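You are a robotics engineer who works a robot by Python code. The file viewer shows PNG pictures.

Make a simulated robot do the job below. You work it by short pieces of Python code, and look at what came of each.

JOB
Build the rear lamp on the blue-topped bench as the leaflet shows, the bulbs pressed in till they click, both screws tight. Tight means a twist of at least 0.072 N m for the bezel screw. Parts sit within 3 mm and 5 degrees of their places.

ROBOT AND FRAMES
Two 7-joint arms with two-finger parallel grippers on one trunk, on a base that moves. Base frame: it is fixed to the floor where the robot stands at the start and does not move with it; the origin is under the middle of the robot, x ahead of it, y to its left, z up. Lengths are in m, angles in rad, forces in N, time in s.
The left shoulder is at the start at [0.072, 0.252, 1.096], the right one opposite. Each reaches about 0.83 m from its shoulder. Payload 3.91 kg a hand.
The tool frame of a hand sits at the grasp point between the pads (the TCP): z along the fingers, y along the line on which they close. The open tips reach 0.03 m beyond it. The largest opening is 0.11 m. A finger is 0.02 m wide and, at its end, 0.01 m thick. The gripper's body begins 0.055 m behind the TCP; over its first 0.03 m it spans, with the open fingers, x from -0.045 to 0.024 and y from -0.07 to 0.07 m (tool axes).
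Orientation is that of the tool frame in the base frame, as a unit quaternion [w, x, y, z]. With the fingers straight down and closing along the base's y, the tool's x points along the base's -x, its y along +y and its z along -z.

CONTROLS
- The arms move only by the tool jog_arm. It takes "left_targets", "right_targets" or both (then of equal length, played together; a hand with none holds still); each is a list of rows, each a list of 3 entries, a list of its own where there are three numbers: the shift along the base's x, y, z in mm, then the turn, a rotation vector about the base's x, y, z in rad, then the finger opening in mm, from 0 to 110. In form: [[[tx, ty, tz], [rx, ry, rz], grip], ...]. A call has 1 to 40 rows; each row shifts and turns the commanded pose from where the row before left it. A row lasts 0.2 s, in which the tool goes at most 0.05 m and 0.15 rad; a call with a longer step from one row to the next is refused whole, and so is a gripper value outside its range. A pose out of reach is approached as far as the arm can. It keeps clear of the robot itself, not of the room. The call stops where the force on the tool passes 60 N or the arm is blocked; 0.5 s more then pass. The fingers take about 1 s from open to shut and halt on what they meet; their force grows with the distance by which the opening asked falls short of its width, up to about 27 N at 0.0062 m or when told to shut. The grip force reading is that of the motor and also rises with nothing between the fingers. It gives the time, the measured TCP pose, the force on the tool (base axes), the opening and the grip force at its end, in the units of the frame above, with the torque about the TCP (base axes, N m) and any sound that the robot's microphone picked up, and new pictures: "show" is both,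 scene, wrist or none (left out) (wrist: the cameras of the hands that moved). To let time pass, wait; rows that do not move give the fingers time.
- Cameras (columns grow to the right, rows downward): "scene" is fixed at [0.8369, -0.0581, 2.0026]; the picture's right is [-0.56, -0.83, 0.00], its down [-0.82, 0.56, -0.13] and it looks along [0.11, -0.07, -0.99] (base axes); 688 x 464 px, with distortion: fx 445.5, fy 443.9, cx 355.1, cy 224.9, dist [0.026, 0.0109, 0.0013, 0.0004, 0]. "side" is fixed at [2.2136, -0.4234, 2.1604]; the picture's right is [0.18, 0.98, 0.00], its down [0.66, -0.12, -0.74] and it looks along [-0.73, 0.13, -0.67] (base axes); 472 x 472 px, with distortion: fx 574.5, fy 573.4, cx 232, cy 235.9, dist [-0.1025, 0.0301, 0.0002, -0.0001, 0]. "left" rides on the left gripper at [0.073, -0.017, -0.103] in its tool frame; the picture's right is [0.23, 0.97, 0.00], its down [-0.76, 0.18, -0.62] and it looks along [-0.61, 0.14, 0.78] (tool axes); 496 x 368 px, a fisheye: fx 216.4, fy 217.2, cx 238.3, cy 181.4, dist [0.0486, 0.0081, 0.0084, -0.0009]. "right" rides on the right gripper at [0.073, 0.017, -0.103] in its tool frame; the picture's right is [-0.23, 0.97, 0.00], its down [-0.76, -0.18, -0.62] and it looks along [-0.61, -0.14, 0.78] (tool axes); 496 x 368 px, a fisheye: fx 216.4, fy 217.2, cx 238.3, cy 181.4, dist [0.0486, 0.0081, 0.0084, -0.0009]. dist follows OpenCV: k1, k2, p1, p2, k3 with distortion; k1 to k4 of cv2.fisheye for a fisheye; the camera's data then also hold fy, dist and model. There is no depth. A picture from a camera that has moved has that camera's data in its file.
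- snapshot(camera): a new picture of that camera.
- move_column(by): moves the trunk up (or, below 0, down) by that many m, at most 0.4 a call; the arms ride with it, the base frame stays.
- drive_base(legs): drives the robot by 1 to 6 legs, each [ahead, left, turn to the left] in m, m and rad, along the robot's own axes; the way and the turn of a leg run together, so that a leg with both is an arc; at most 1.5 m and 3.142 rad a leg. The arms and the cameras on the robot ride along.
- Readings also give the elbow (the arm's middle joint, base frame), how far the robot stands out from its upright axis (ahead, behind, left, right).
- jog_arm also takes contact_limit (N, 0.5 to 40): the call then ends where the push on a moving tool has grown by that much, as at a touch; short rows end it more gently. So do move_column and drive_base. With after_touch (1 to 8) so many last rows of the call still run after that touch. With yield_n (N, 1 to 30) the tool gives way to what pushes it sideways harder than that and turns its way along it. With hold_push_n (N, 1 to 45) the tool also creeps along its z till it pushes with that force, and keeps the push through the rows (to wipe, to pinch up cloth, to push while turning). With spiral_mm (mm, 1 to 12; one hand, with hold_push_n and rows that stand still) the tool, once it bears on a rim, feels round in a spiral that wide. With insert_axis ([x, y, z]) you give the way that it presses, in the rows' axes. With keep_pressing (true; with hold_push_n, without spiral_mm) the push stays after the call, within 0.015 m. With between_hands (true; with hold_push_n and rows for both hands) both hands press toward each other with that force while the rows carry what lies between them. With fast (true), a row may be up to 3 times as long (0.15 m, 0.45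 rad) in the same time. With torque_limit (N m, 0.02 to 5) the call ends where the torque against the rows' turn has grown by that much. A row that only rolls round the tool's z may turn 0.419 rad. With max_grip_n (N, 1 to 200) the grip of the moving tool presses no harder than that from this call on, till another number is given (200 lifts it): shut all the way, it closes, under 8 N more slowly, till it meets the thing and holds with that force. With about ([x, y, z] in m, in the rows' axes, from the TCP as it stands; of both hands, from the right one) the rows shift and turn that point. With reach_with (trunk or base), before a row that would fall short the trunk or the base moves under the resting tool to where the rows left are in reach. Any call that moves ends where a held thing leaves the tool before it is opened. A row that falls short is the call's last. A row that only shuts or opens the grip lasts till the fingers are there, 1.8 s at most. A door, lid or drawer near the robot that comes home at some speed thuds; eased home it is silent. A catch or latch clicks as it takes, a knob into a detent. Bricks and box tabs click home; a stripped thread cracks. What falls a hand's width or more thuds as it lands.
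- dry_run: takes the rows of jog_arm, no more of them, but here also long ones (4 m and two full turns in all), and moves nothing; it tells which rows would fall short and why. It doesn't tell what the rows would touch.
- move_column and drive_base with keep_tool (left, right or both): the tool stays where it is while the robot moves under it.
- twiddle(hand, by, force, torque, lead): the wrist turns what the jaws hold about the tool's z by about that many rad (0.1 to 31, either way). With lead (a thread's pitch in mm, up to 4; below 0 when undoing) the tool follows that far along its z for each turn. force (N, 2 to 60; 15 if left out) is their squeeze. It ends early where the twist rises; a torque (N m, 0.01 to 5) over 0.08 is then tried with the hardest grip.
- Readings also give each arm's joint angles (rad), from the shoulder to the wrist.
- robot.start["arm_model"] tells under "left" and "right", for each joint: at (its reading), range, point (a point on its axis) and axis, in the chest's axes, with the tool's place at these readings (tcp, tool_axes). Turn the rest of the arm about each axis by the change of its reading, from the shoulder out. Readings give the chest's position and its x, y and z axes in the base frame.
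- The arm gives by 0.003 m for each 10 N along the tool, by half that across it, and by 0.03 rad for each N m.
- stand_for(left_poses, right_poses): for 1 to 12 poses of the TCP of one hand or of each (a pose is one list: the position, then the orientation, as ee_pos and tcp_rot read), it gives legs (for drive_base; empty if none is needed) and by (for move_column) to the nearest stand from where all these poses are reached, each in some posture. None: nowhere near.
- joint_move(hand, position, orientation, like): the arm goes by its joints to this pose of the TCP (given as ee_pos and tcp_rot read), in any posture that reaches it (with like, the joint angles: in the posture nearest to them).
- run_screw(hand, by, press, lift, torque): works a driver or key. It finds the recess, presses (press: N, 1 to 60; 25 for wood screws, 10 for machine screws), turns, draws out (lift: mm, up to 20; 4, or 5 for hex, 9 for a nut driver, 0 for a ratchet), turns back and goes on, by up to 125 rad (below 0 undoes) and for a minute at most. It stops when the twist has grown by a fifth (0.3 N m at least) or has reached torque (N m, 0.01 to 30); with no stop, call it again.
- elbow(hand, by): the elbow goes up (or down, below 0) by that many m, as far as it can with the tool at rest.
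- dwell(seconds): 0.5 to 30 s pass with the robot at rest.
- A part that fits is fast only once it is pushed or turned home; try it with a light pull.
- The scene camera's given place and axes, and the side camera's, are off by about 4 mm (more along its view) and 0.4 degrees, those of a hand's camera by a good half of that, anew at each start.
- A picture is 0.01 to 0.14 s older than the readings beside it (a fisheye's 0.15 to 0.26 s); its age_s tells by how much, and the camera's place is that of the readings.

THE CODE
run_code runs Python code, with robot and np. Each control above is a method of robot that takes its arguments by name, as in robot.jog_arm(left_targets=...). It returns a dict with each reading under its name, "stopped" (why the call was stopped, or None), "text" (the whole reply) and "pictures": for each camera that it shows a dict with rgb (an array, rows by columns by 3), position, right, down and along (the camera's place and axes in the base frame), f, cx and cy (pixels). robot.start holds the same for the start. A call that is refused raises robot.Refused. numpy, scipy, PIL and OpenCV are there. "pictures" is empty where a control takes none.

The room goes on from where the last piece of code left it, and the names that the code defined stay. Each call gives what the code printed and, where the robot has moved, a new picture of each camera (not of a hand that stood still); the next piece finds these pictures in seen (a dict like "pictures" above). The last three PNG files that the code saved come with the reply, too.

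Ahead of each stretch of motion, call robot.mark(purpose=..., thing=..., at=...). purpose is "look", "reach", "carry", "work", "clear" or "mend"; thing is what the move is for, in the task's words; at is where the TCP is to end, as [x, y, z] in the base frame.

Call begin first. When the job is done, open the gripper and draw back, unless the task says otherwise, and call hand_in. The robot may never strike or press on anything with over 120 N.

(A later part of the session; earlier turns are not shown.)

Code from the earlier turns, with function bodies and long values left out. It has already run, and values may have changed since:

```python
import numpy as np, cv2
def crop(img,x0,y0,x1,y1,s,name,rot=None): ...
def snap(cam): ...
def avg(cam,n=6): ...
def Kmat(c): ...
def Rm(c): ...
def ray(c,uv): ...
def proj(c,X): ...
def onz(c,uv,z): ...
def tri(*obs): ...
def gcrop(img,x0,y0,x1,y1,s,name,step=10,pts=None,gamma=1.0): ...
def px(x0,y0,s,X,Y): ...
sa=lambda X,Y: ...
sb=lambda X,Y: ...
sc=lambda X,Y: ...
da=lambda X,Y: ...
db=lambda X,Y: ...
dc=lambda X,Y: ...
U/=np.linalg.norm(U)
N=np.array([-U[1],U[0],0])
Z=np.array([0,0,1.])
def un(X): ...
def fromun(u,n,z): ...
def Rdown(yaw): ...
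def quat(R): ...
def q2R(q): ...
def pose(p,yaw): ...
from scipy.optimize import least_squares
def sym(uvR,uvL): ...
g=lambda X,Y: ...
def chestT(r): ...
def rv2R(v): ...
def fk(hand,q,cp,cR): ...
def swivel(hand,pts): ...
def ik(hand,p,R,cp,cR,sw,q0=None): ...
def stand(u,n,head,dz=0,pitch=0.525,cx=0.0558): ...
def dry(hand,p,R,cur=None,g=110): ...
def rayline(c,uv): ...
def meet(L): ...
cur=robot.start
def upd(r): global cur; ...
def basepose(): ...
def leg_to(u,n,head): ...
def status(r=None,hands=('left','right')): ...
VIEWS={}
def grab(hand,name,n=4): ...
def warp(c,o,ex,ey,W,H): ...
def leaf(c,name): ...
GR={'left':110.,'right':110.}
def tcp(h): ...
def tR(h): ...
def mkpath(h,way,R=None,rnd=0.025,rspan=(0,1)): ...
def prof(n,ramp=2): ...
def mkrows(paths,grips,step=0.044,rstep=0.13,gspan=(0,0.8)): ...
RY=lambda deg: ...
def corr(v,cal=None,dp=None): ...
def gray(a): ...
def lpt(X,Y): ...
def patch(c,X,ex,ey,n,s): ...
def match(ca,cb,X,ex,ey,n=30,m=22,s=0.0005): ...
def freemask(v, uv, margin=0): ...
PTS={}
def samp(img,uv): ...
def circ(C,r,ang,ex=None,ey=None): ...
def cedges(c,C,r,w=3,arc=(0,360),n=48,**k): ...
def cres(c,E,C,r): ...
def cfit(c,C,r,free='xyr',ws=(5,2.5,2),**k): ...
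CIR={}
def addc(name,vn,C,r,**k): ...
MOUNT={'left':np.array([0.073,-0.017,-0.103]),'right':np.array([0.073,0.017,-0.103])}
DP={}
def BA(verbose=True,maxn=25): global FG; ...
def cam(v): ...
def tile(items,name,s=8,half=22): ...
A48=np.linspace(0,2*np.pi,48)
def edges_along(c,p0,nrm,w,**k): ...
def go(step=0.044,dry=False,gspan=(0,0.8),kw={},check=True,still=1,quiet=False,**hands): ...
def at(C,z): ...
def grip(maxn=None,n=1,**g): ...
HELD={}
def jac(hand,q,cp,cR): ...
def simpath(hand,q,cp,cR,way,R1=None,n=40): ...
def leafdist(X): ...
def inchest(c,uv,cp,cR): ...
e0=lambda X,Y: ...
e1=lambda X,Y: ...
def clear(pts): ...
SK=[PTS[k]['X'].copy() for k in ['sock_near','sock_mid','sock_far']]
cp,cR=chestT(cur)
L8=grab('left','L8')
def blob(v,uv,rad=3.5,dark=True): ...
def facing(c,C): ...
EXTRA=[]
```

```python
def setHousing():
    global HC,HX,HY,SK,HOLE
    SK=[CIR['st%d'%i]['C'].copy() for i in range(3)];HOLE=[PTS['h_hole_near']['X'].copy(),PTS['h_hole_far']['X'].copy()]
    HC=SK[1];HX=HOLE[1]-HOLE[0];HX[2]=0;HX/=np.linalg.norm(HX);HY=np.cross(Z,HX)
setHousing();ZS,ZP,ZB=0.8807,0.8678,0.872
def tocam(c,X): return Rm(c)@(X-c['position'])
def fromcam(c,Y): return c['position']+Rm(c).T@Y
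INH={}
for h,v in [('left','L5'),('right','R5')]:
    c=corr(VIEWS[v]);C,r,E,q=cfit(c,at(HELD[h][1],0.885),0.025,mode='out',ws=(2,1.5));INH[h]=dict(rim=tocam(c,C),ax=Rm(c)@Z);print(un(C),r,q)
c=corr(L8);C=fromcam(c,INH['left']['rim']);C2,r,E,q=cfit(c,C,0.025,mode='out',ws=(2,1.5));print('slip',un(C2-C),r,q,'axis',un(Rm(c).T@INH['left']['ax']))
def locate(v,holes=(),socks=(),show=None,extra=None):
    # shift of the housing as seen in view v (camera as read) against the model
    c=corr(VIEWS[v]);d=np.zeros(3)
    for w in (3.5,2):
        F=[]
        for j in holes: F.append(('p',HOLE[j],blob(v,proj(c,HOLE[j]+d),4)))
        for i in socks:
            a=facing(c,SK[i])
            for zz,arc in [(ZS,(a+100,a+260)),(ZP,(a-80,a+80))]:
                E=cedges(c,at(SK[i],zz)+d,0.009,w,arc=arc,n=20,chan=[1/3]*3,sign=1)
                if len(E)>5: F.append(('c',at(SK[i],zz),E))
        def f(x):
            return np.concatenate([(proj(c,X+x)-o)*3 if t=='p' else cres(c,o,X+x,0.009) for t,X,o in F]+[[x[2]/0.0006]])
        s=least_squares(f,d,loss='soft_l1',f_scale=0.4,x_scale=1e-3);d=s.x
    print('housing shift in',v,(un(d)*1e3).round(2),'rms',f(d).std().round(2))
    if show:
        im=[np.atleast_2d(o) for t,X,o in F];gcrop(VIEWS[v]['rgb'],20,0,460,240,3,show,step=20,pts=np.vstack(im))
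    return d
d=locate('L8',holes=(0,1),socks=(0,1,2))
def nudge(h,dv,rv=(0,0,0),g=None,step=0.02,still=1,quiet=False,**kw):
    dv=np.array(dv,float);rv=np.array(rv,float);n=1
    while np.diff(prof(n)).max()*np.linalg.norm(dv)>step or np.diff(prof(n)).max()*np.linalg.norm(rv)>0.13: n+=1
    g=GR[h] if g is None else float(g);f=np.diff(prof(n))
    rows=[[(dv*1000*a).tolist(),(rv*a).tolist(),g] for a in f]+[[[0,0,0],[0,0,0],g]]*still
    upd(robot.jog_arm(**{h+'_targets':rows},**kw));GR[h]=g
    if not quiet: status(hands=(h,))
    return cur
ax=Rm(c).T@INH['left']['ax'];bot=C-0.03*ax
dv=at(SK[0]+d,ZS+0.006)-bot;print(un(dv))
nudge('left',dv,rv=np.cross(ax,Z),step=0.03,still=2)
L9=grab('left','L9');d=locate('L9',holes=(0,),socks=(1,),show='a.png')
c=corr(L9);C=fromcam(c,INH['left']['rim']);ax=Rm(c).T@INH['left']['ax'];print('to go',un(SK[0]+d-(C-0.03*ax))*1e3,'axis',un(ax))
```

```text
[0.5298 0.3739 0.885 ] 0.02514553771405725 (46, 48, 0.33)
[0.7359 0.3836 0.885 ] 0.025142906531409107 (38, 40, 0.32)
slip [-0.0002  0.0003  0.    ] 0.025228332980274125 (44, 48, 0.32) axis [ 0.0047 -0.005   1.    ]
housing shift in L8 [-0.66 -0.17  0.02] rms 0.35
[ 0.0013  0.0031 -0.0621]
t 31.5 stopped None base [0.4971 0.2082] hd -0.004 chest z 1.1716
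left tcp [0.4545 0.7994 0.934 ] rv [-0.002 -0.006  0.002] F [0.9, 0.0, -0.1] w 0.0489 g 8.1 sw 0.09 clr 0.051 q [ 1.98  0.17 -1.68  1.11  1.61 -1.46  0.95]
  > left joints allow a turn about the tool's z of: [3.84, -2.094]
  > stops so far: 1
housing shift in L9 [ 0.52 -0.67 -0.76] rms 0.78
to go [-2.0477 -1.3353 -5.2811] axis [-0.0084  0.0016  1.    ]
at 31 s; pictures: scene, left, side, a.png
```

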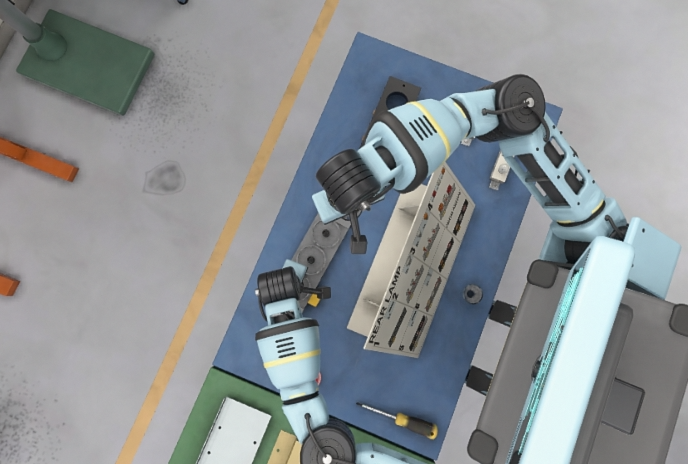

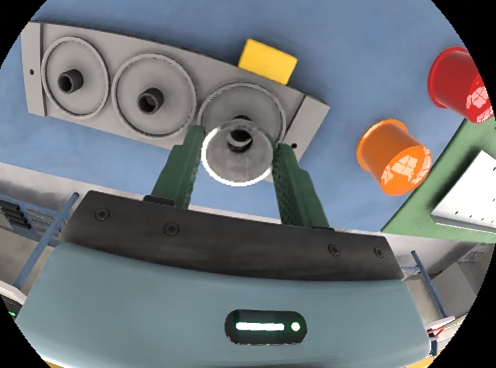

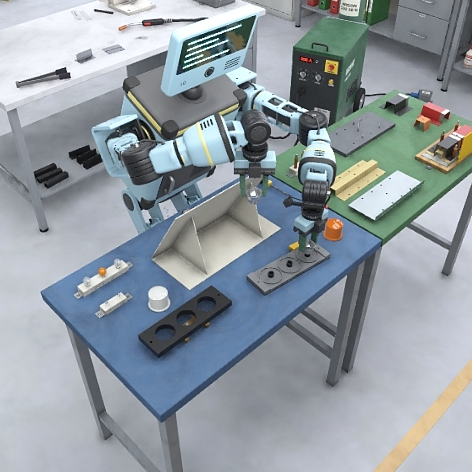

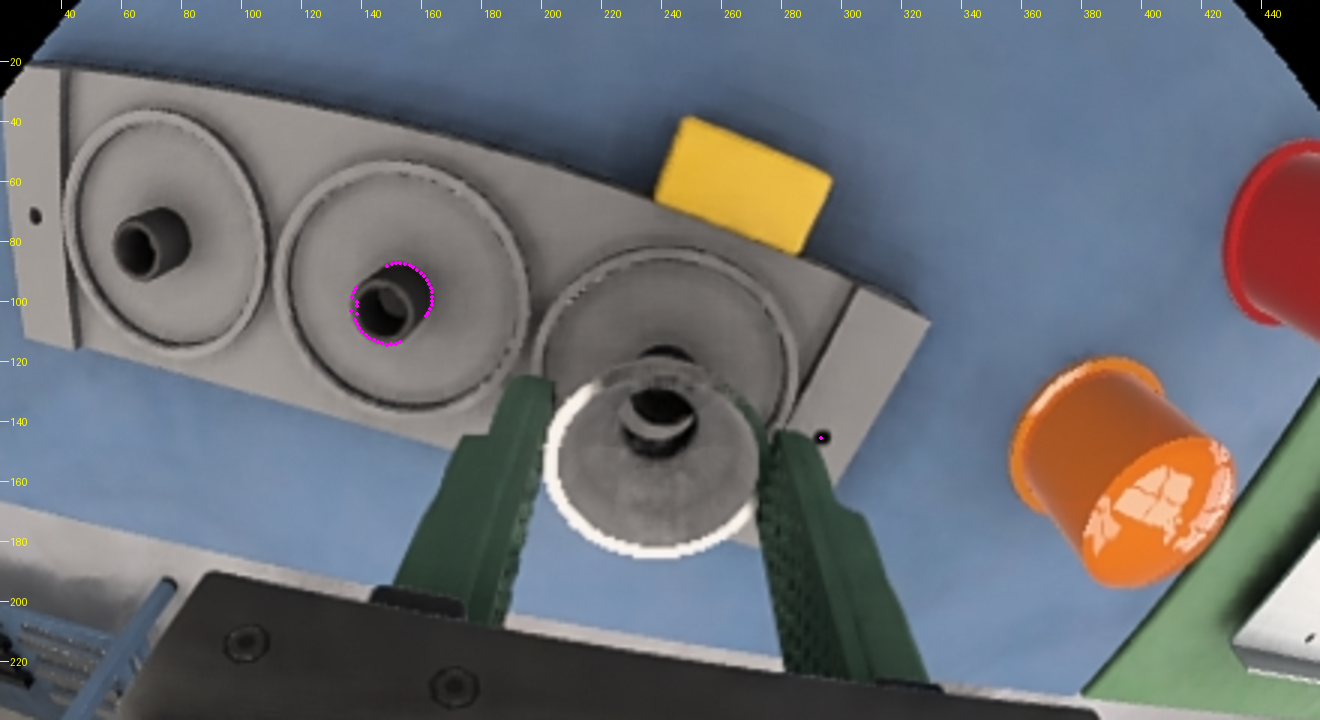

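```python
def hp(x,y,z): return at(HC+x*HX+y*HY,z)
def ledges(c,A,B,out,w=3,n=16,**k):
    t=np.linspace(0,1,n)[:,None];X=A+t*(B-A);p0=proj(c,X);tg=proj(c,X+1e-3*(B-A))-p0;nr=np.c_[tg[:,1],-tg[:,0]];nr/=np.linalg.norm(nr,axis=1)[:,None]
    nr*=np.sign(((proj(c,X+1e-3*out)-p0)*nr).sum(1))[:,None]
    ok=np.array([room(c,p) for p in p0])
    if ok.sum()==0: return np.zeros((0,2))
    return edges_along(c,p0[ok],nr[ok],w,**k)[0]
def room(c,p):
    if c['hand'] not in('left','right'): return True
    if not(4<p[0]<491 and 4<p[1]<363 and np.hypot(p[0]-238,p[1]-181)<255): return False
    return not c.get('mask',np.zeros((368,496),bool))[int(p[1]),int(p[0])]
def mkmask(v,heldr=None):
    V=VIEWS[v];h=V['hand'];c=corr(V);m=np.zeros((368,496),np.uint8);w=V['w']/2
    def hull(Pt):
        uv=proj(c,V['position']+(np.array(Pt)-MOUNT[h])@V['R'].T);cv2.fillConvexPoly(m,cv2.convexHull(np.round(uv).astype(np.int32)),1)
    for s in(1,-1):
        hull([[x,s*y,z] for x in(-.011,.011) for y,z in[(w,0.03),(w+.012,0.03),(w,-0.05),(w+.012,-0.05)]])
        hull([[x,s*y,z] for x in(-.012,.012) for y,z in[(w,0.008),(w+.018,0.008),(w,-0.05),(w+.02,-0.05)]])
    body=np.array([[0,235],[60,205],[72,178],[100,182],[240,212],[395,232],[410,262],[496,262],[496,368],[0,368]])
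    if h=='right': body=np.c_[484-body[:,0],body[:,1]];body[0,0]=496;body[-1,0]=496;body[-2,0]=0;body[-3,0]=0
    cv2.fillPoly(m,[body.astype(np.int32)],1)
    if heldr:
        for r,z0,z1 in heldr: hull([[r*np.cos(a),r*np.sin(a),z] for a in A48 for z in(z0,z1)])
    V['mask']=cv2.dilate(m,np.ones((7,7),np.uint8))>0
def lres(c,E,A,B):
    d=np.atleast_2d(ray(c,E));nn=np.cross(A-c['position'],B-c['position']);nn/=np.linalg.norm(nn);return (d@nn)*c['f']
HW,HL=0.0455,0.1395
def hlines():
    L=[]
    for s in(1,-1):
        L.append(('long',hp(-0.11,s*HW,ZP),hp(0.11,s*HW,ZP),s*HY,30))
        L.append(('end',hp(s*HL,-0.04,ZB),hp(s*HL,0.04,ZB),s*HX,12))
    return L
for v in ['L8','L9']: mkmask(v,[(0.026,0.017,0.02)])
for v in ['R7']: mkmask(v,[(0.026,0.017,0.02)])
for v in ['L8','R7','L7']:
    if 'mask' not in VIEWS[v]: mkmask(v,[(0.026,0.017,0.02)])
    c=cam(v)
    for nm,A_,B_,o,n in hlines():
        E=ledges(c,A_,B_,o,3,n,mode='in')
        if len(E)>3:
            X=onz(c,E,A_[2]);off=(X-HC)@o;print(v,nm,un(o)[:2].round(1),len(E),np.median(off).round(4),off.std().round(4),'facing' if (c['position']-A_)@o>0 else 'away')
```

```text
L8 long [0.1 1. ] 18 0.0449 0.0002 away
L8 end [ 1.  -0.1] 12 0.1392 0.0002 away
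L8 long [-0.1 -1. ] 30 0.0446 0.0001 facing
L8 end [-1.   0.1] 8 0.1393 0.0001 away
R7 long [0.1 1. ] 30 0.045 0.0001 away
R7 end [ 1.  -0.1] 12 0.1391 0.0001 away
R7 long [-0.1 -1. ] 22 0.0441 0.0002 facing
L7 long [0.1 1. ] 17 0.0451 0.003 away
L7 long [-0.1 -1. ] 17 0.0444 0.0011 facing
L7 end [-1.   0.1] 12 0.139 0.0002 facing
at 31 s; pictures: none, as the robot has not moved
```

```python
HW,HL=0.0447,0.1392
def moved(c,x,piv):
    R=rv2R(x[3:]);c2=dict(c);c2['position']=piv+R@(c['position']-piv)+x[:3]
    for k in('right','down','along'): c2[k]=R@c[k]
    return c2
def locate(v,holes=(0,1),socks=(),show=None,lines=True,circles=(),w0=4):
    # refine the camera of view v against the housing model; returns the refined camera
    c0=corr(VIEWS[v]);x=np.zeros(6);piv=VIEWS[v]['tcp']
    for w in (w0,2.5,2):
        c=moved(c0,x,piv);F=[]
        for j in holes:
            p=proj(c,HOLE[j])
            if room(c,p) and 10<p[0]<485 and 10<p[1]: F.append(('p',HOLE[j],blob(v,p,4)))
        for i in socks:
            a=facing(c,SK[i])
            for zz,arc in [(ZS,(a+100,a+260)),(ZP,(a-80,a+80))]:
                E=cedges(c,at(SK[i],zz),0.0089,w,arc=arc,n=14,chan=[1/3]*3,sign=1,mode='out');E=E[[room(c,p) for p in E]] if len(E) else E
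                if len(E)>4: F.append(('c',(at(SK[i],zz),0.0089),E))
        for C_,r_,k in circles:
            E=cedges(c,C_,r_,w,**k);E=E[[room(c,p) for p in E]] if len(E) else E
            if len(E)>4: F.append(('c',(C_,r_),E))
        if lines:
            for nm,A_,B_,o,n in hlines():
                E=ledges(c,A_,B_,o,w,n,mode='in')
                if len(E)>3: F.append(('l',(A_,B_),E))
        def f(x):
            c=moved(c0,x,piv)
            return np.concatenate([(proj(c,X)-o)*3 if t=='p' else cres(c,o,*X) if t=='c' else lres(c,o,*X) for t,X,o in F])
        s=least_squares(lambda x:np.r_[f(x),x/np.r_[.01,.01,.001,.003,.003,.003]*0.7],x,loss='soft_l1',f_scale=0.4,x_scale=1e-3);x=s.x
    r=f(x);print(v,'hand is off its reading by',(un(x[:3])*1e3).round(2),(x[3:]*1e3).round(1),'med res',np.median(np.abs(r)).round(2),'n',len(r))
    if show: gcrop(VIEWS[v]['rgb'],10,0,480,250,3,show,step=20,pts=np.vstack([np.atleast_2d(o) for t,X,o in F]))
    return moved(c0,x,piv)
for v in ['L8','L9']:
    c=locate(v,socks=(0,1,2) if v=='L8' else (1,2),show='a.png');C=fromcam(c,INH['left']['rim']);ax=Rm(c).T@INH['left']['ax'];print('to go',un(SK[0]-(C-0.03*ax))*1e3,'axis',un(ax))
gcrop(L9['rgb'],195,105,285,195,10,'b.png',pts=np.r_[proj(c,circ(SK[0],0.0089,A48)),proj(c,circ(C-0.03*ax,0.0097,A48[::2]))])
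```

```text
L8 hand is off its reading by [0.72 0.13 0.05] [0.1 0.4 0.2] med res 0.12 n 142
to go [  1.2522   3.2022 -68.0829] axis [ 0.005  -0.0048  1.    ]
L9 hand is off its reading by [-1.02  0.36  1.4 ] [ 0.5 -0.1  0.9] med res 0.19 n 121
to go [-1.5291 -1.0495 -5.9201] axis [-0.008   0.0012  1.    ]
at 31 s; pictures: a.png, b.png
```

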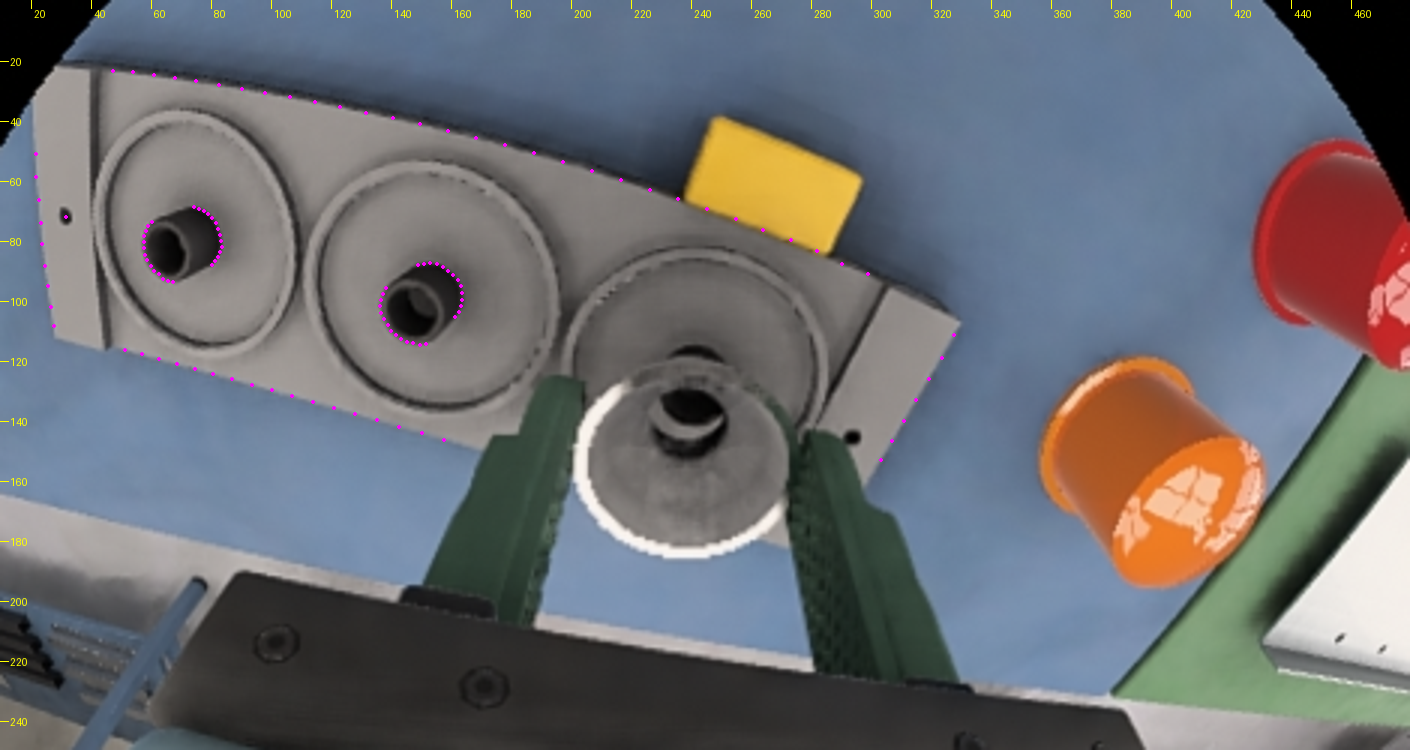

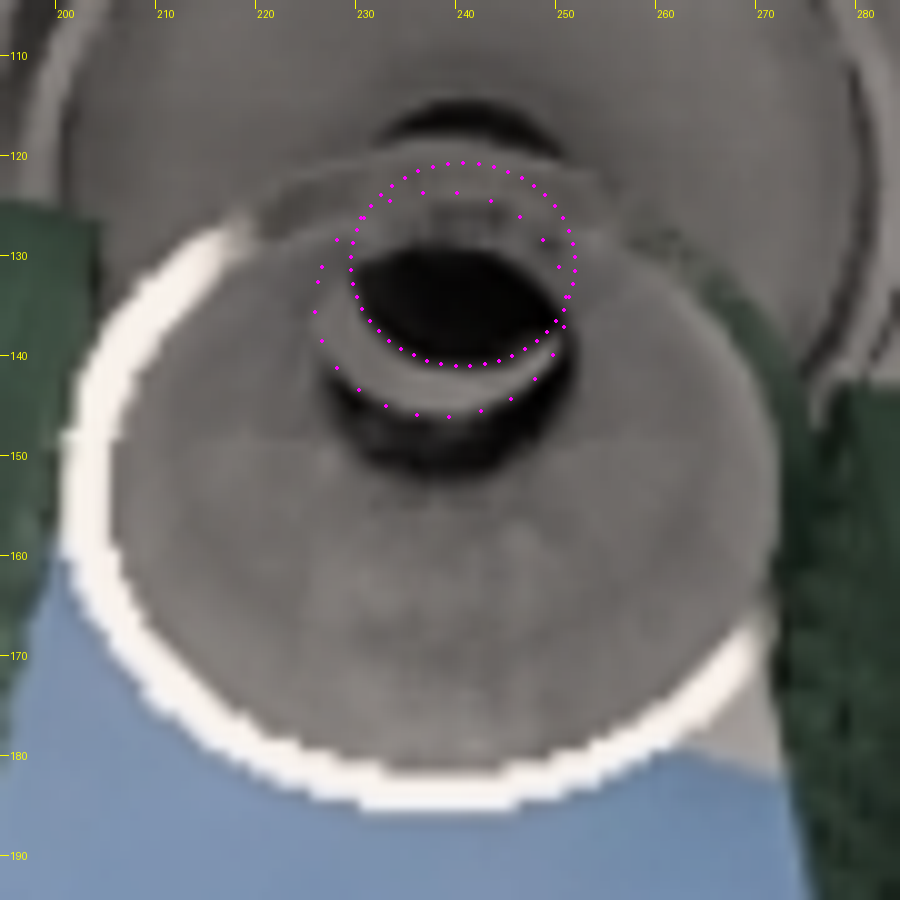

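```python
def togo(h,name,i,socks,held=[(0.026,0.017,0.02)],**k):
    V=grab(h,name);mkmask(name,held);c=locate(name,socks=socks,**k);C=fromcam(c,INH[h]['rim']);ax=Rm(c).T@INH[h]['ax']
    dv=SK[i]-(C-0.03*ax);print('to go',un(dv)*1e3,'axis',un(ax));return dv,c
nudge('left',fromun(-0.0015,-0.00105,-0.003),still=2)
dv,c=togo('left','L10',0,(1,2))
if np.hypot(dv[0],dv[1])<0.0007:
    rows=[[[dv[0]*1e3,dv[1]*1e3,-1.5],[0,0,0],0]]+[[[0,0,-3.0],[0,0,0],0]]*5
    upd(robot.jog_arm(left_targets=rows,contact_limit=3));status(hands=('left',))
    dv,c=togo('left','L11',0,(1,2))
```

```text
t 32.6 stopped None base [0.4971 0.2082] hd -0.004 chest z 1.1716
left tcp [0.4524 0.7991 0.9317] rv [-0.002 -0.006  0.002] F [-0.7, 0.2, -0.3] w 0.0489 g 8.7 sw 0.09 clr 0.051 q [ 1.97  0.17 -1.68  1.12  1.61 -1.46  0.95]
  > left joints allow a turn about the tool's z of: [3.84, -2.094]
  > stops so far: 1
L10 hand is off its reading by [-1.48  0.07  0.83] [ 0.7 -0.1  0.9] med res 0.2 n 120
to go [-0.0012  0.3918 -3.6185] axis [-0.0072  0.0017  1.    ]
t 34.3 stopped None base [0.4971 0.2082] hd -0.004 chest z 1.1716
left tcp [0.4536 0.7993 0.916 ] rv [-0.002 -0.006  0.002] F [0.4, -0.4, 2.7] w 0.0489 g 8.6 sw 0.09 clr 0.049 q [ 1.95  0.17 -1.69  1.11  1.59 -1.44  0.95]
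  > left joints allow a turn about the tool's z of: [3.84, -2.094]
  > stops so far: 1
L11 hand is off its reading by [-0.94 -0.22  1.23] [ 0.4 -0.1  2. ] med res 0.2 n 116
to go [-0.3853 -0.3714 11.6703] axis [-0.0073  0.0004  1.    ]
at 34 s; pictures: scene, left, side
```

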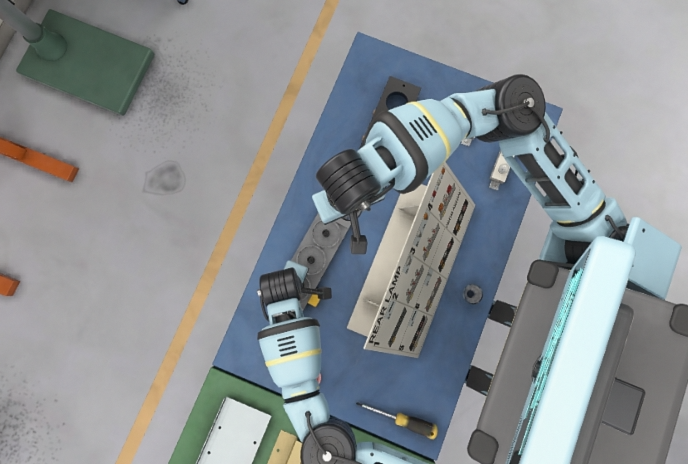

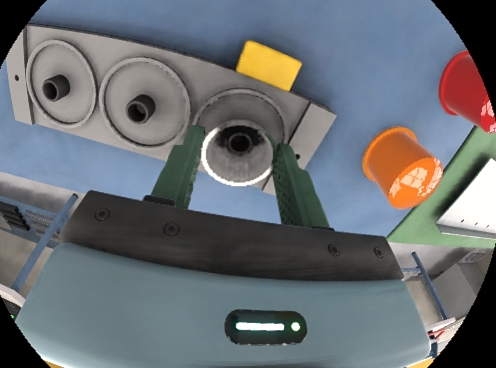

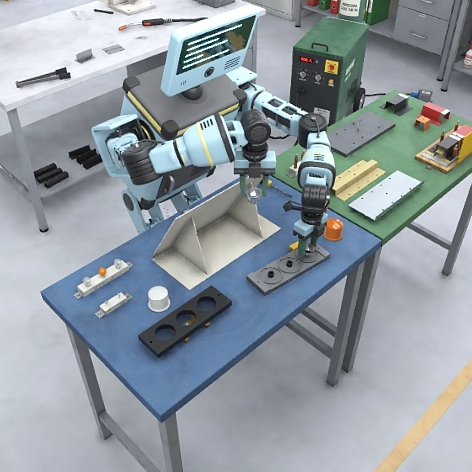

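```python
robot.mark(purpose='clear',thing='reflector',at=fromun(0.28,0.66,1.0).tolist())
grip(left=64)
go(left=dict(way=[at(tcp('left'),0.98),fromun(0.30,0.76,1.0),fromun(0.27,0.64,1.0)],R=RY(10),g=72,rnd=0.02),still=0)
robot.mark(purpose='carry',thing='reflector',at=at(SK[2],0.916).tolist())
go(right=dict(way=[at(SK[2],1.16)],R=RY(-45)),still=0)
upd(robot.elbow(hand='right',by=0.11));status(hands=('right',));print(un(cur['right_elbow']))
```

```text
t 35.2 stopped None base [0.4971 0.2082] hd -0.004 chest z 1.1716
left tcp [0.4542 0.7989 0.9158] rv [-0.002 -0.006  0.002] F [-0.6, -0.3, 0.1] w 0.0637 g 0.1 sw 0.09 clr 0.049 q [ 1.94  0.17 -1.69  1.11  1.59 -1.44  0.95]
  > left joints allow a turn about the tool's z of: [3.84, -2.094]
  > stops so far: 1
t 37.7 stopped None base [0.4971 0.2082] hd -0.004 chest z 1.1704
left tcp [0.2701 0.6412 0.9977] rv [-0.001 -0.002  0.17 ] F [-0.3, -0.4, 0.0] w 0.0716 g 0.0 sw 0.06 clr 0.111 q [ 2.14  0.92 -1.67  2.08  1.66 -1.55  1.33]
  > left joints allow a turn about the tool's z of: [4.189, -1.571]
  > stops so far: 1
t 38.7 stopped None base [0.4972 0.2081] hd -0.004 chest z 1.1715
right tcp [0.6062 0.781  1.16  ] rv [ 0.001 -0.005 -0.785] F [0.0, 0.3, -0.2] w 0.0477 g 8.1 sw 0.12 clr 0.095 q [ 2.35  0.29 -1.6   1.15 -1.28  1.78 -1.48]
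  > right joints allow a turn about the tool's z of: [4.712, -1.571]
  > stops so far: 1
t 40.7 stopped None base [0.4971 0.2082] hd -0.004 chest z 1.1715
right tcp [0.606  0.7818 1.1592] rv [-0.002 -0.006 -0.787] F [-0.1, 0.4, -0.1] w 0.0477 g 7.9 sw 1.10 clr 0.184 q [ 2.79  0.05 -2.53  1.15 -0.45  1.37 -1.82]
  > stops so far: 1
[0.7518 0.5131 1.3864]
at 41 s; pictures: scene, right, left, side
```

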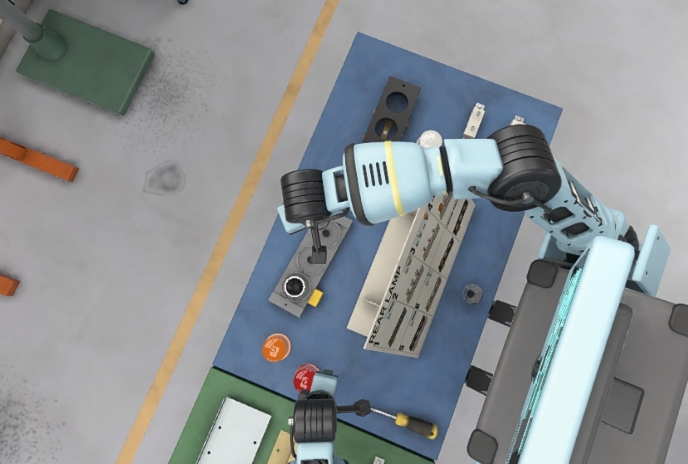

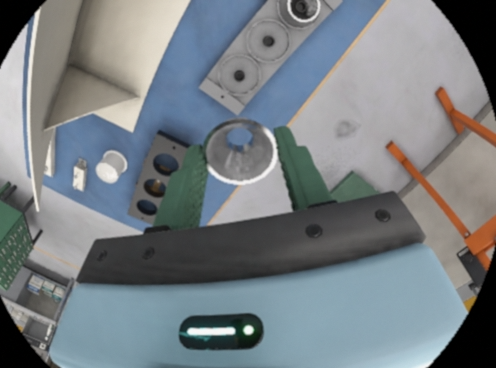

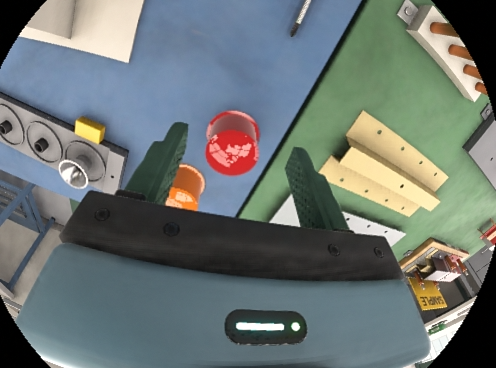

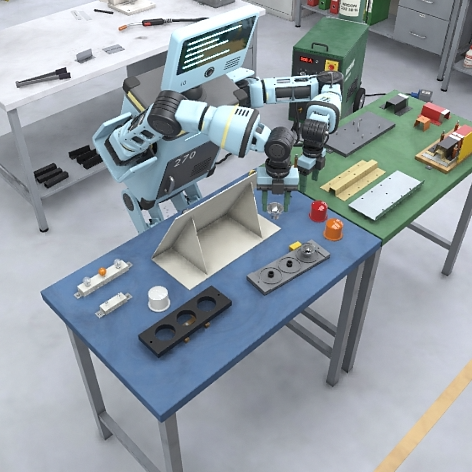

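```python
L12=grab('left','L12');R8=grab('right','R8')
go(right=dict(way=[at(SK[2],1.06)],R=RY(-45)),still=0)
sw=swivel('right',fk('right',cur['right_joint angles'],*chestT(cur))[2])
if sw>0.9:
    go(right=dict(way=[at(SK[2],0.995)],R=RY(-45)),still=2)
    R9=grab('right','R9');mkmask('R9',[(0.026,0.017,0.02)])
    c=locate('R9',socks=(1,2),show='a.png');C=fromcam(c,INH['right']['rim']);ax=Rm(c).T@INH['right']['ax'];dv=SK[2]-(C-0.03*ax);print('to go',un(dv)*1e3,'axis',un(ax))
    C2,r,E,q=cfit(c,C,0.025,mode='out',ws=(2,1.5));print('slip',un(C2-C),r,q)
```

```text
t 42.0 stopped None base [0.4971 0.2082] hd -0.004 chest z 1.1711
right tcp [0.6061 0.7812 1.0597] rv [ 0.008 -0.    -0.785] F [0.2, 0.0, 0.2] w 0.0477 g 8.1 sw 0.79 clr 0.114 q [ 2.58  0.2  -2.3   1.31 -0.83  1.24 -1.6 ]
  > right joints allow a turn about the tool's z of: [4.712, -1.571]
  > stops so far: 1
at 42 s; pictures: scene, right, side
```

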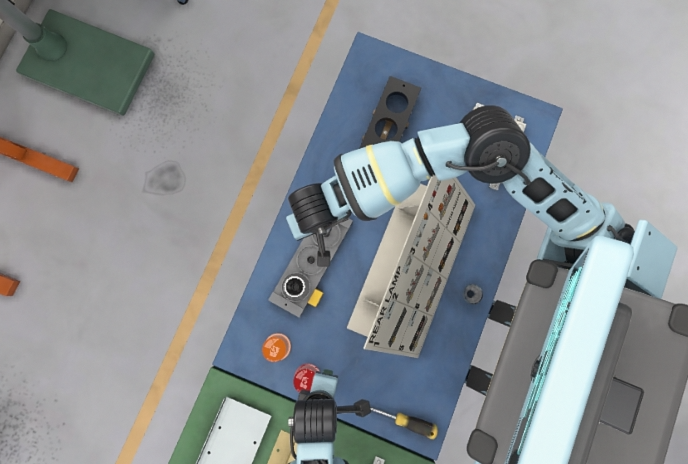

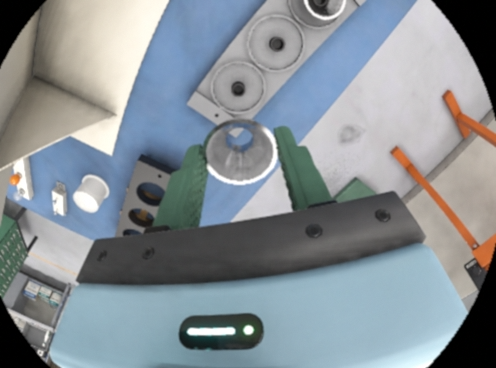

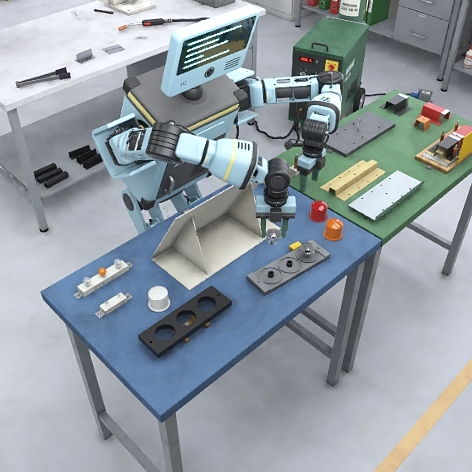

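```python
def swv(h): return swivel(h,fk(h,cur[h+'_joint angles'],*chestT(cur))[2])
cp,cR=chestT(cur)
print('min-norm would give',simpath('right',[2.79,0.05,-2.53,1.15,-0.45,1.37,-1.82],cp,cR,[tcp('right')])[:2])
print([round(clear(fk('right',ik('right',at(SK[2],1.02),RY(-45),cp,cR,sw,cur['right_joint angles'])[0],cp,cR)[2]),3) for sw in [0.1,0.3,0.6,0.9]])
nudge('right',[0,0,-0.04],step=0.012,still=2)
R9=grab('right','R9');mkmask('R9',[(0.026,0.017,0.02)])
c=locate('R9',socks=(1,2),show='a.png');C=fromcam(c,INH['right']['rim']);ax=Rm(c).T@INH['right']['ax'];dv=SK[2]-(C-0.03*ax);print('to go',un(dv)*1e3,'axis',un(ax))
C2,r,E,q=cfit(c,C,0.025,mode='out',ws=(2,1.5));print('slip',un(C2-C),r,q)
```

```text
min-norm would give (array([ 2.6854,  0.0566, -2.5652,  1.2899, -0.5125,  1.1446, -1.7679]), np.float64(1.097871879559113))
[np.float64(0.023), np.float64(0.056), np.float64(0.079), np.float64(0.094)]
t 44.1 stopped None base [0.4971 0.2082] hd -0.004 chest z 1.1695
right tcp [0.6081 0.7804 1.0201] rv [ 0.008 -0.002 -0.785] F [-0.5, 0.4, 0.4] w 0.0477 g 8.1 sw 0.67 clr 0.082 q [ 2.47  0.25 -2.21  1.35 -0.98  1.23 -1.52]
  > right joints allow a turn about the tool's z of: [4.712, -1.571]
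  > stops so far: 1
R9 hand is off its reading by [1.31 0.1  1.01] [-0.1  0.7 -0.7] med res 0.1 n 105
to go [ -0.7244   1.3373 -92.5447] axis [ 0.     -0.0079  1.    ]
slip [0.0001 0.0005 0.    ] 0.024899750212213956 (44, 47, 0.33)
at 44 s; pictures: scene, right, side, a.png
```

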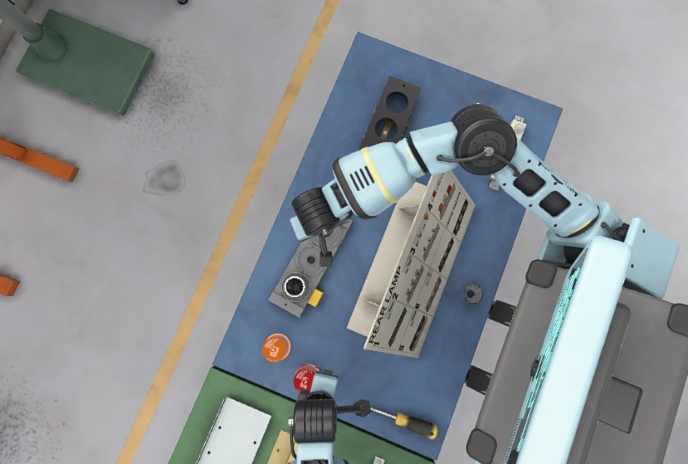

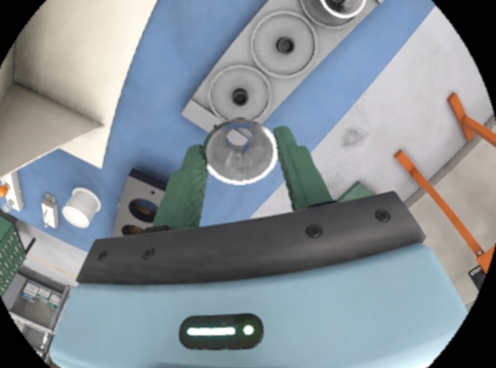

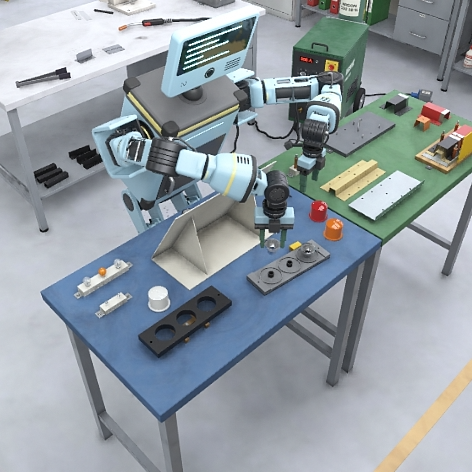

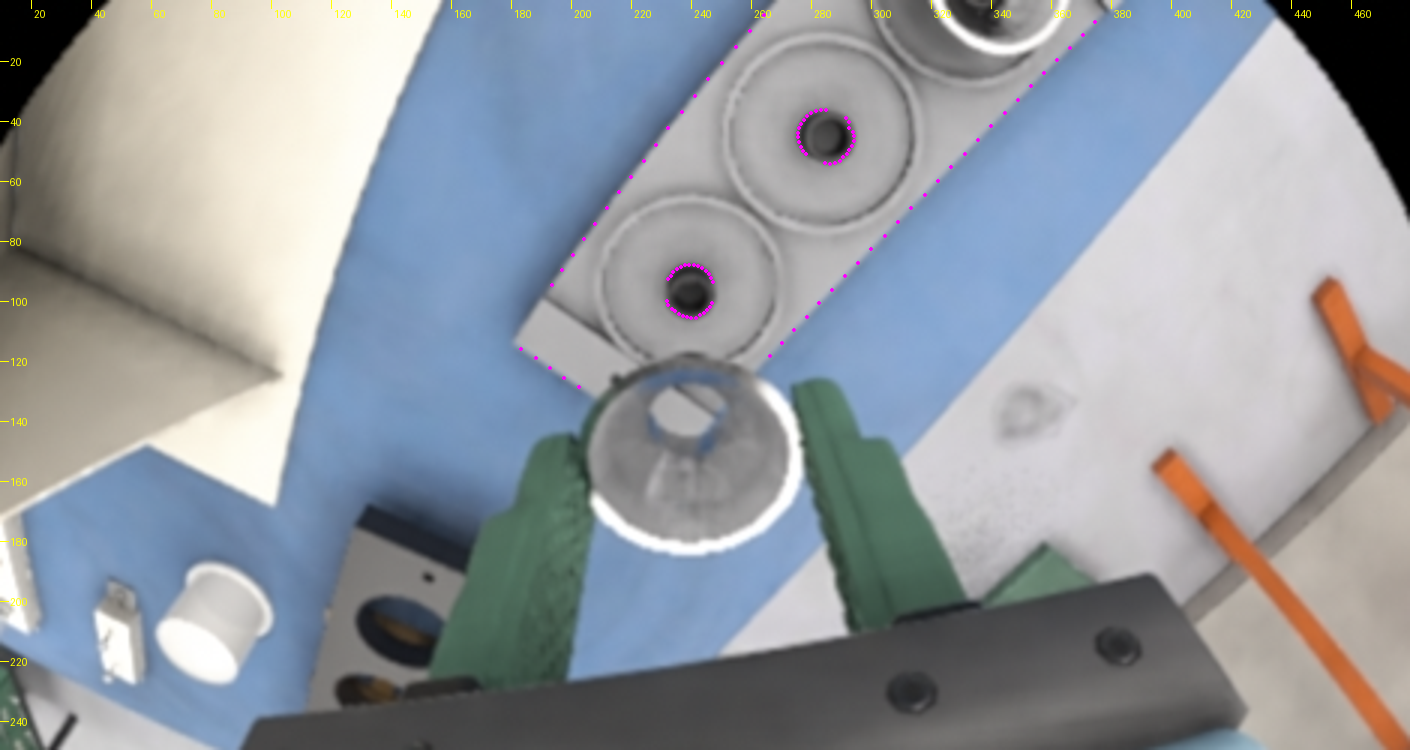

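```python
def jplan(h,p,R,sw):
    cp,cR=chestT(cur);q0=np.array(cur[h+'_joint angles']);q,e=ik(h,p,R,cp,cR,sw,q0)
    tr=[fk(h,q0+(q-q0)*t,cp,cR) for t in np.linspace(0,1,21)]
    cl=min(clear(a[2]) for a in tr)
    def handpts(a): return a[0]+np.array([[0,0,0.05],[0.03,0.05,0.04],[-0.03,0.05,0.04],[0.03,-0.05,0.04],[-0.03,-0.05,0.04],[-0.045,0.07,-0.055],[-0.045,-0.07,-0.055],[0.024,0.07,-0.055],[0.024,-0.07,-0.055],[0.10,0.02,-0.1],[0.10,-0.02,-0.1]])@a[1].T
    ch=min(leafdist(handpts(a)).min() for a in tr);tilt=max(np.arccos(min(1,-a[1][2,2])) for a in tr)
    print('jplan err %.4f sw %.2f arm clr %.3f (end %.3f) hand clr %.3f tilt %.2f zmin %.3f'%(e,swivel(h,tr[-1][2]),cl,clear(tr[-1][2]),ch,tilt,min(a[0][2] for a in tr)),q.round(2))
    return q,min(cl,ch),np.array([un(a[0]) for a in tr])
def jgo(h,p,R,sw,need=0.02):
    q,cl,tr=jplan(h,p,R,sw)
    assert cl>need
    upd(robot.joint_move(hand=h,position=[float(a) for a in p],orientation=[float(a) for a in quat(R)],like=[float(a) for a in q]));status(hands=(h,))
tgt=tcp('right')+dv+[0,0,0.014];print(un(tgt))
print(jplan('right',tgt,RY(-45),1.0)[2][::4])
jgo('right',tgt,RY(-45),1.0)
dv,c=togo('right','R10',2,(1,),show='a.png')
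```

```text
[0.6074 0.7818 0.9416]
jplan err 0.0000 sw 1.00 arm clr 0.051 (end 0.051) hand clr 0.083 tilt 0.01 zmin 0.942 [ 2.47  0.09 -2.54  1.34 -0.73  0.95 -1.65]
[[0.6074 0.7801 1.0202]
 [0.6044 0.779  1.0025]
 [0.6029 0.7785 0.9857]
 [0.6029 0.7787 0.9699]
 [0.6045 0.7798 0.9551]
 [0.6074 0.7818 0.9416]]
jplan err 0.0000 sw 1.00 arm clr 0.051 (end 0.051) hand clr 0.083 tilt 0.01 zmin 0.942 [ 2.47  0.09 -2.54  1.34 -0.73  0.95 -1.65]
t 45.1 stopped None base [0.4972 0.2081] hd -0.004 chest z 1.168
right tcp [0.6086 0.7814 0.9407] rv [ 0.001  0.002 -0.783] F [-0.8, 0.2, -1.4] w 0.0477 g 8.1 sw 0.66 clr 0.037 q [ 2.34  0.24 -2.24  1.35 -1.07  1.12 -1.49]
  > stops so far: 1
R10 hand is off its reading by [ 0.07 -1.66 -1.31] [-0.3 -1.2 -0.2] med res 0.14 n 65
to go [-0.6955  1.8765 -9.9827] axis [ 0.0048 -0.0028  1.    ]
at 45 s; pictures: scene, right, side, a.png
```

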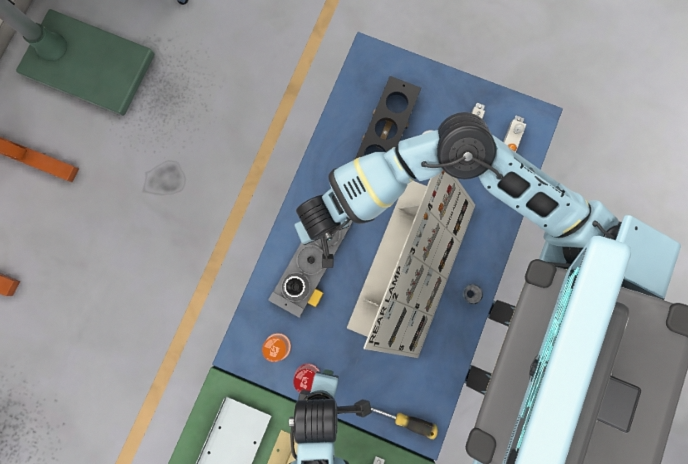

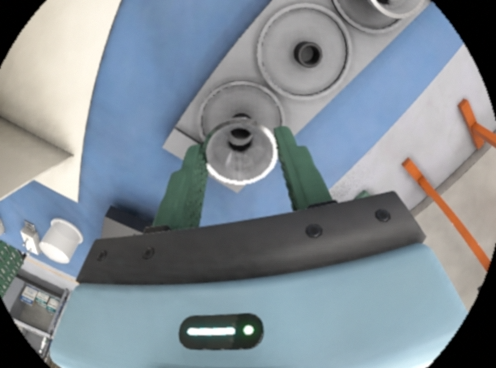

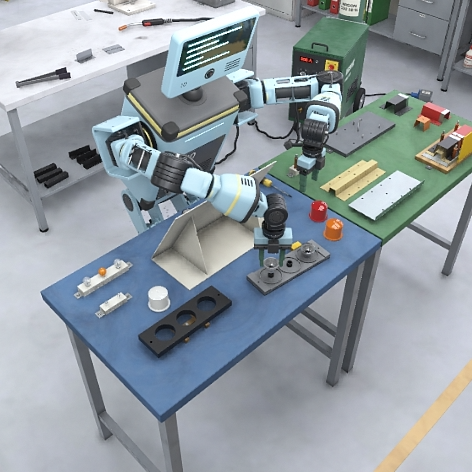

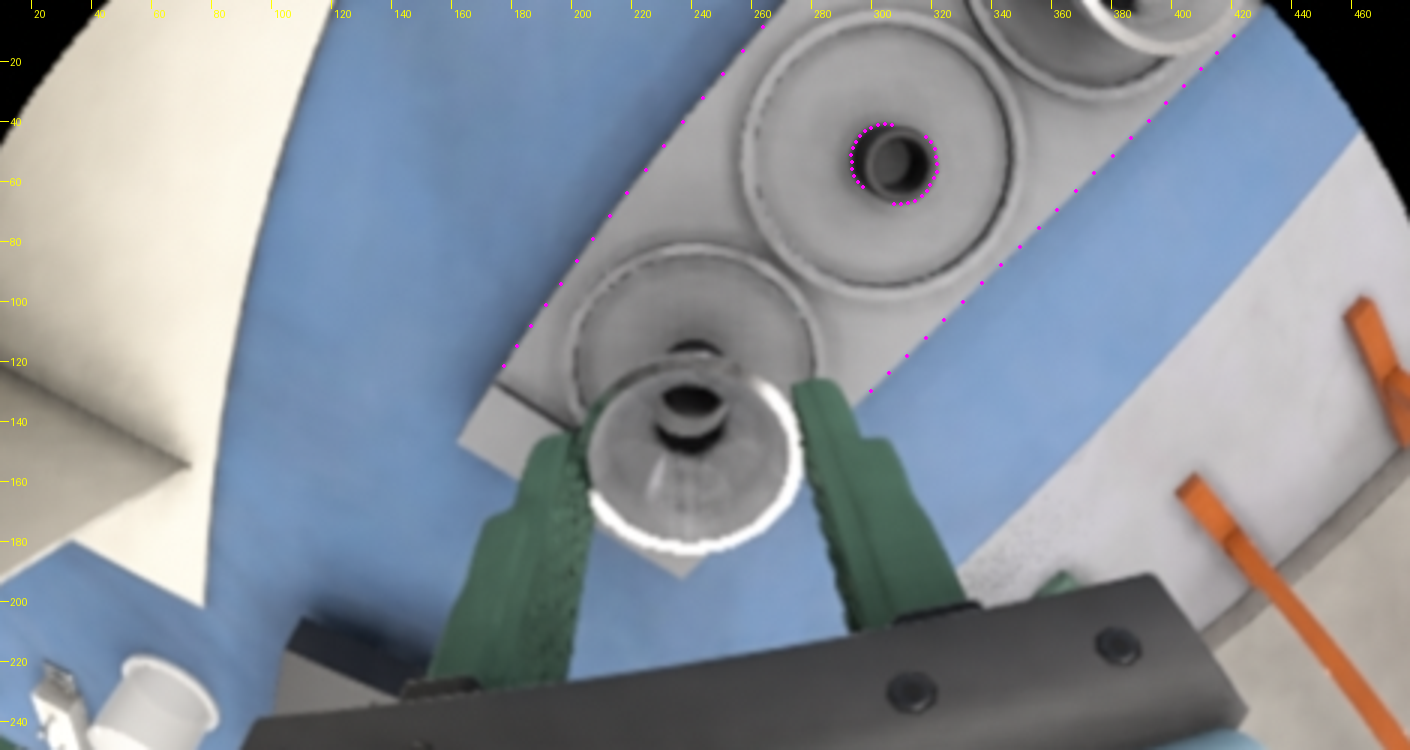

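```python
upd(robot.elbow(hand='right',by=0.045));status(hands=('right',))
dv,c=togo('right','R11',2,(1,))
nudge('right',dv+[0,0,0.0035],still=2)
dv,c=togo('right','R12',2,(1,))
gcrop(VIEWS['R12']['rgb'],195,105,285,195,8,'b.png',pts=np.r_[proj(c,circ(SK[2],0.0089,A48)),proj(c,circ(SK[2]-dv,0.0097,A48[::2]))])
```

```text
t 46.9 stopped None base [0.4971 0.2082] hd -0.004 chest z 1.1677
right tcp [0.6066 0.7814 0.942 ] rv [-0.004  0.001 -0.783] F [-0.5, 0.1, -0.1] w 0.0477 g 8.4 sw 1.02 clr 0.052 q [ 2.49  0.08 -2.55  1.34 -0.7   0.94 -1.66]
  > stops so far: 1
R11 hand is off its reading by [-0.28 -0.85  1.95] [ 2.2 -1.2 -2.4] med res 0.17 n 66
to go [  0.2733   1.2029 -13.4048] axis [ 0.0056 -0.0011  1.    ]
t 48.0 stopped None base [0.4971 0.2082] hd -0.004 chest z 1.1677
right tcp [0.6072 0.7839 0.9316] rv [-0.004  0.001 -0.785] F [0.2, 0.8, 1.2] w 0.0477 g 8.0 sw 1.02 clr 0.047 q [ 2.46  0.08 -2.55  1.33 -0.71  0.93 -1.66]
  > right joints allow a turn about the tool's z of: [4.538, -1.571]
  > stops so far: 1
R12 hand is off its reading by [ 0.38 -0.91  3.29] [ 1.7 -2.  -1.5] med res 0.2 n 69
to go [-0.2364 -1.0061 -3.2552] axis [ 0.0056 -0.0006  1.    ]
at 48 s; pictures: scene, right, side, b.png
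```

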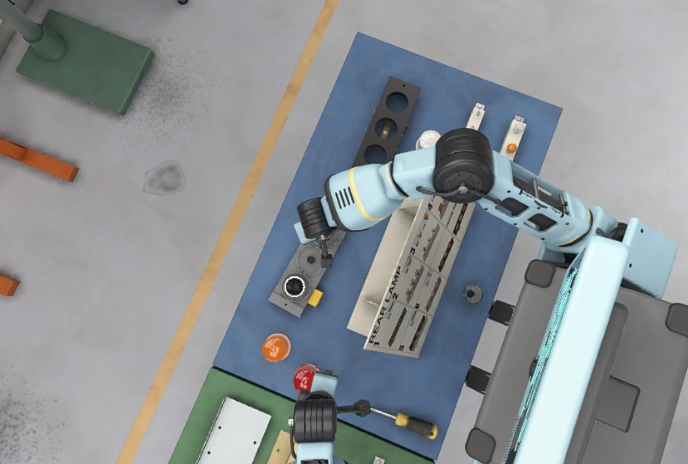

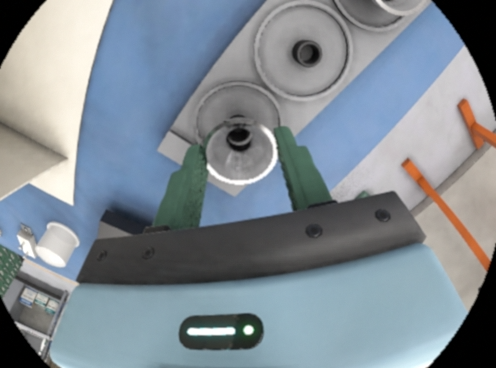

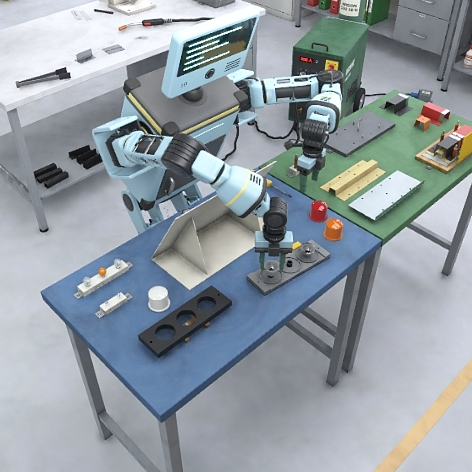

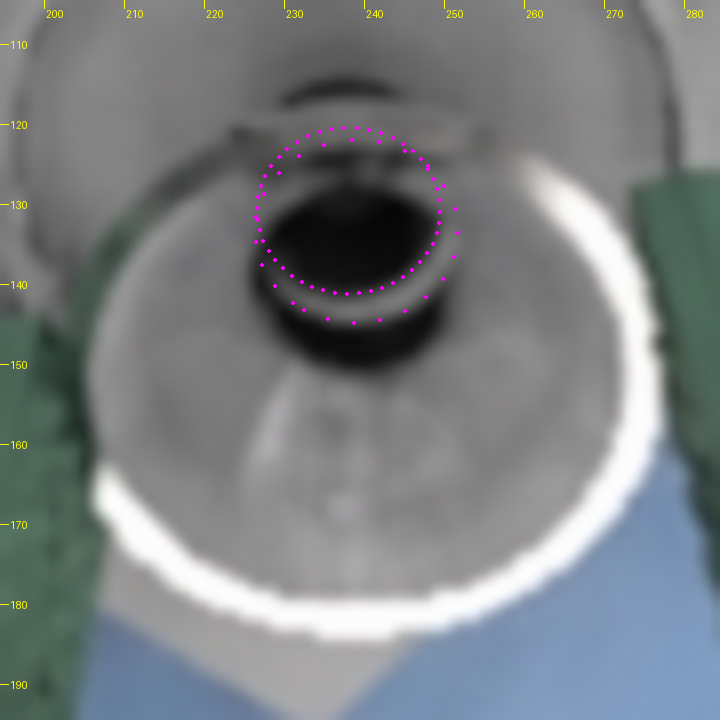

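```python
def lower(h,dv,depth,lim=3,first=0.001):
    n=int(np.ceil((depth-first)/0.0035));g=GR[h]
    rows=[[[dv[0]*1e3,dv[1]*1e3,-first*1e3],[0,0,0],g]]+[[[0,0,-(depth-first)*1e3/n],[0,0,0],g]]*n
    upd(robot.jog_arm(**{h+'_targets':rows},contact_limit=lim));status(hands=(h,))
lower('right',dv,-dv[2]+0.0135)
dv,c=togo('right','R13',2,(1,))
```

```text
t 49.8 stopped stopped in row 6 (right hand): the force on the tool changed by as much as was asked; the commanded pose now lies on the row's line, as far along as the tool got base [0.4971 0.2082] hd -0.004 chest z 1.1595
right tcp [0.6071 0.782  0.9176] rv [ 0.     0.    -0.783] F [0.8, -0.2, -0.5] w 0.0479 g 8.2 sw 0.88 clr 0.034 q [ 2.43  0.14 -2.44  1.35 -0.87  0.97 -1.57]
  > right joints allow a turn about the tool's z of: [4.538, -1.571]
  > stops so far: 1
  > stopped in row 6 (right hand): the force on the tool changed by as much as was asked; the commanded pose now lies on the row's line, as far along as the tool got
R13 hand is off its reading by [-1.34 -0.94  1.7 ] [ 1.4 -2.1 -1.3] med res 0.22 n 68
to go [-0.0235  1.0383 10.8051] axis [ 0.0039 -0.007   1.    ]
at 50 s; pictures: scene, right, side
```

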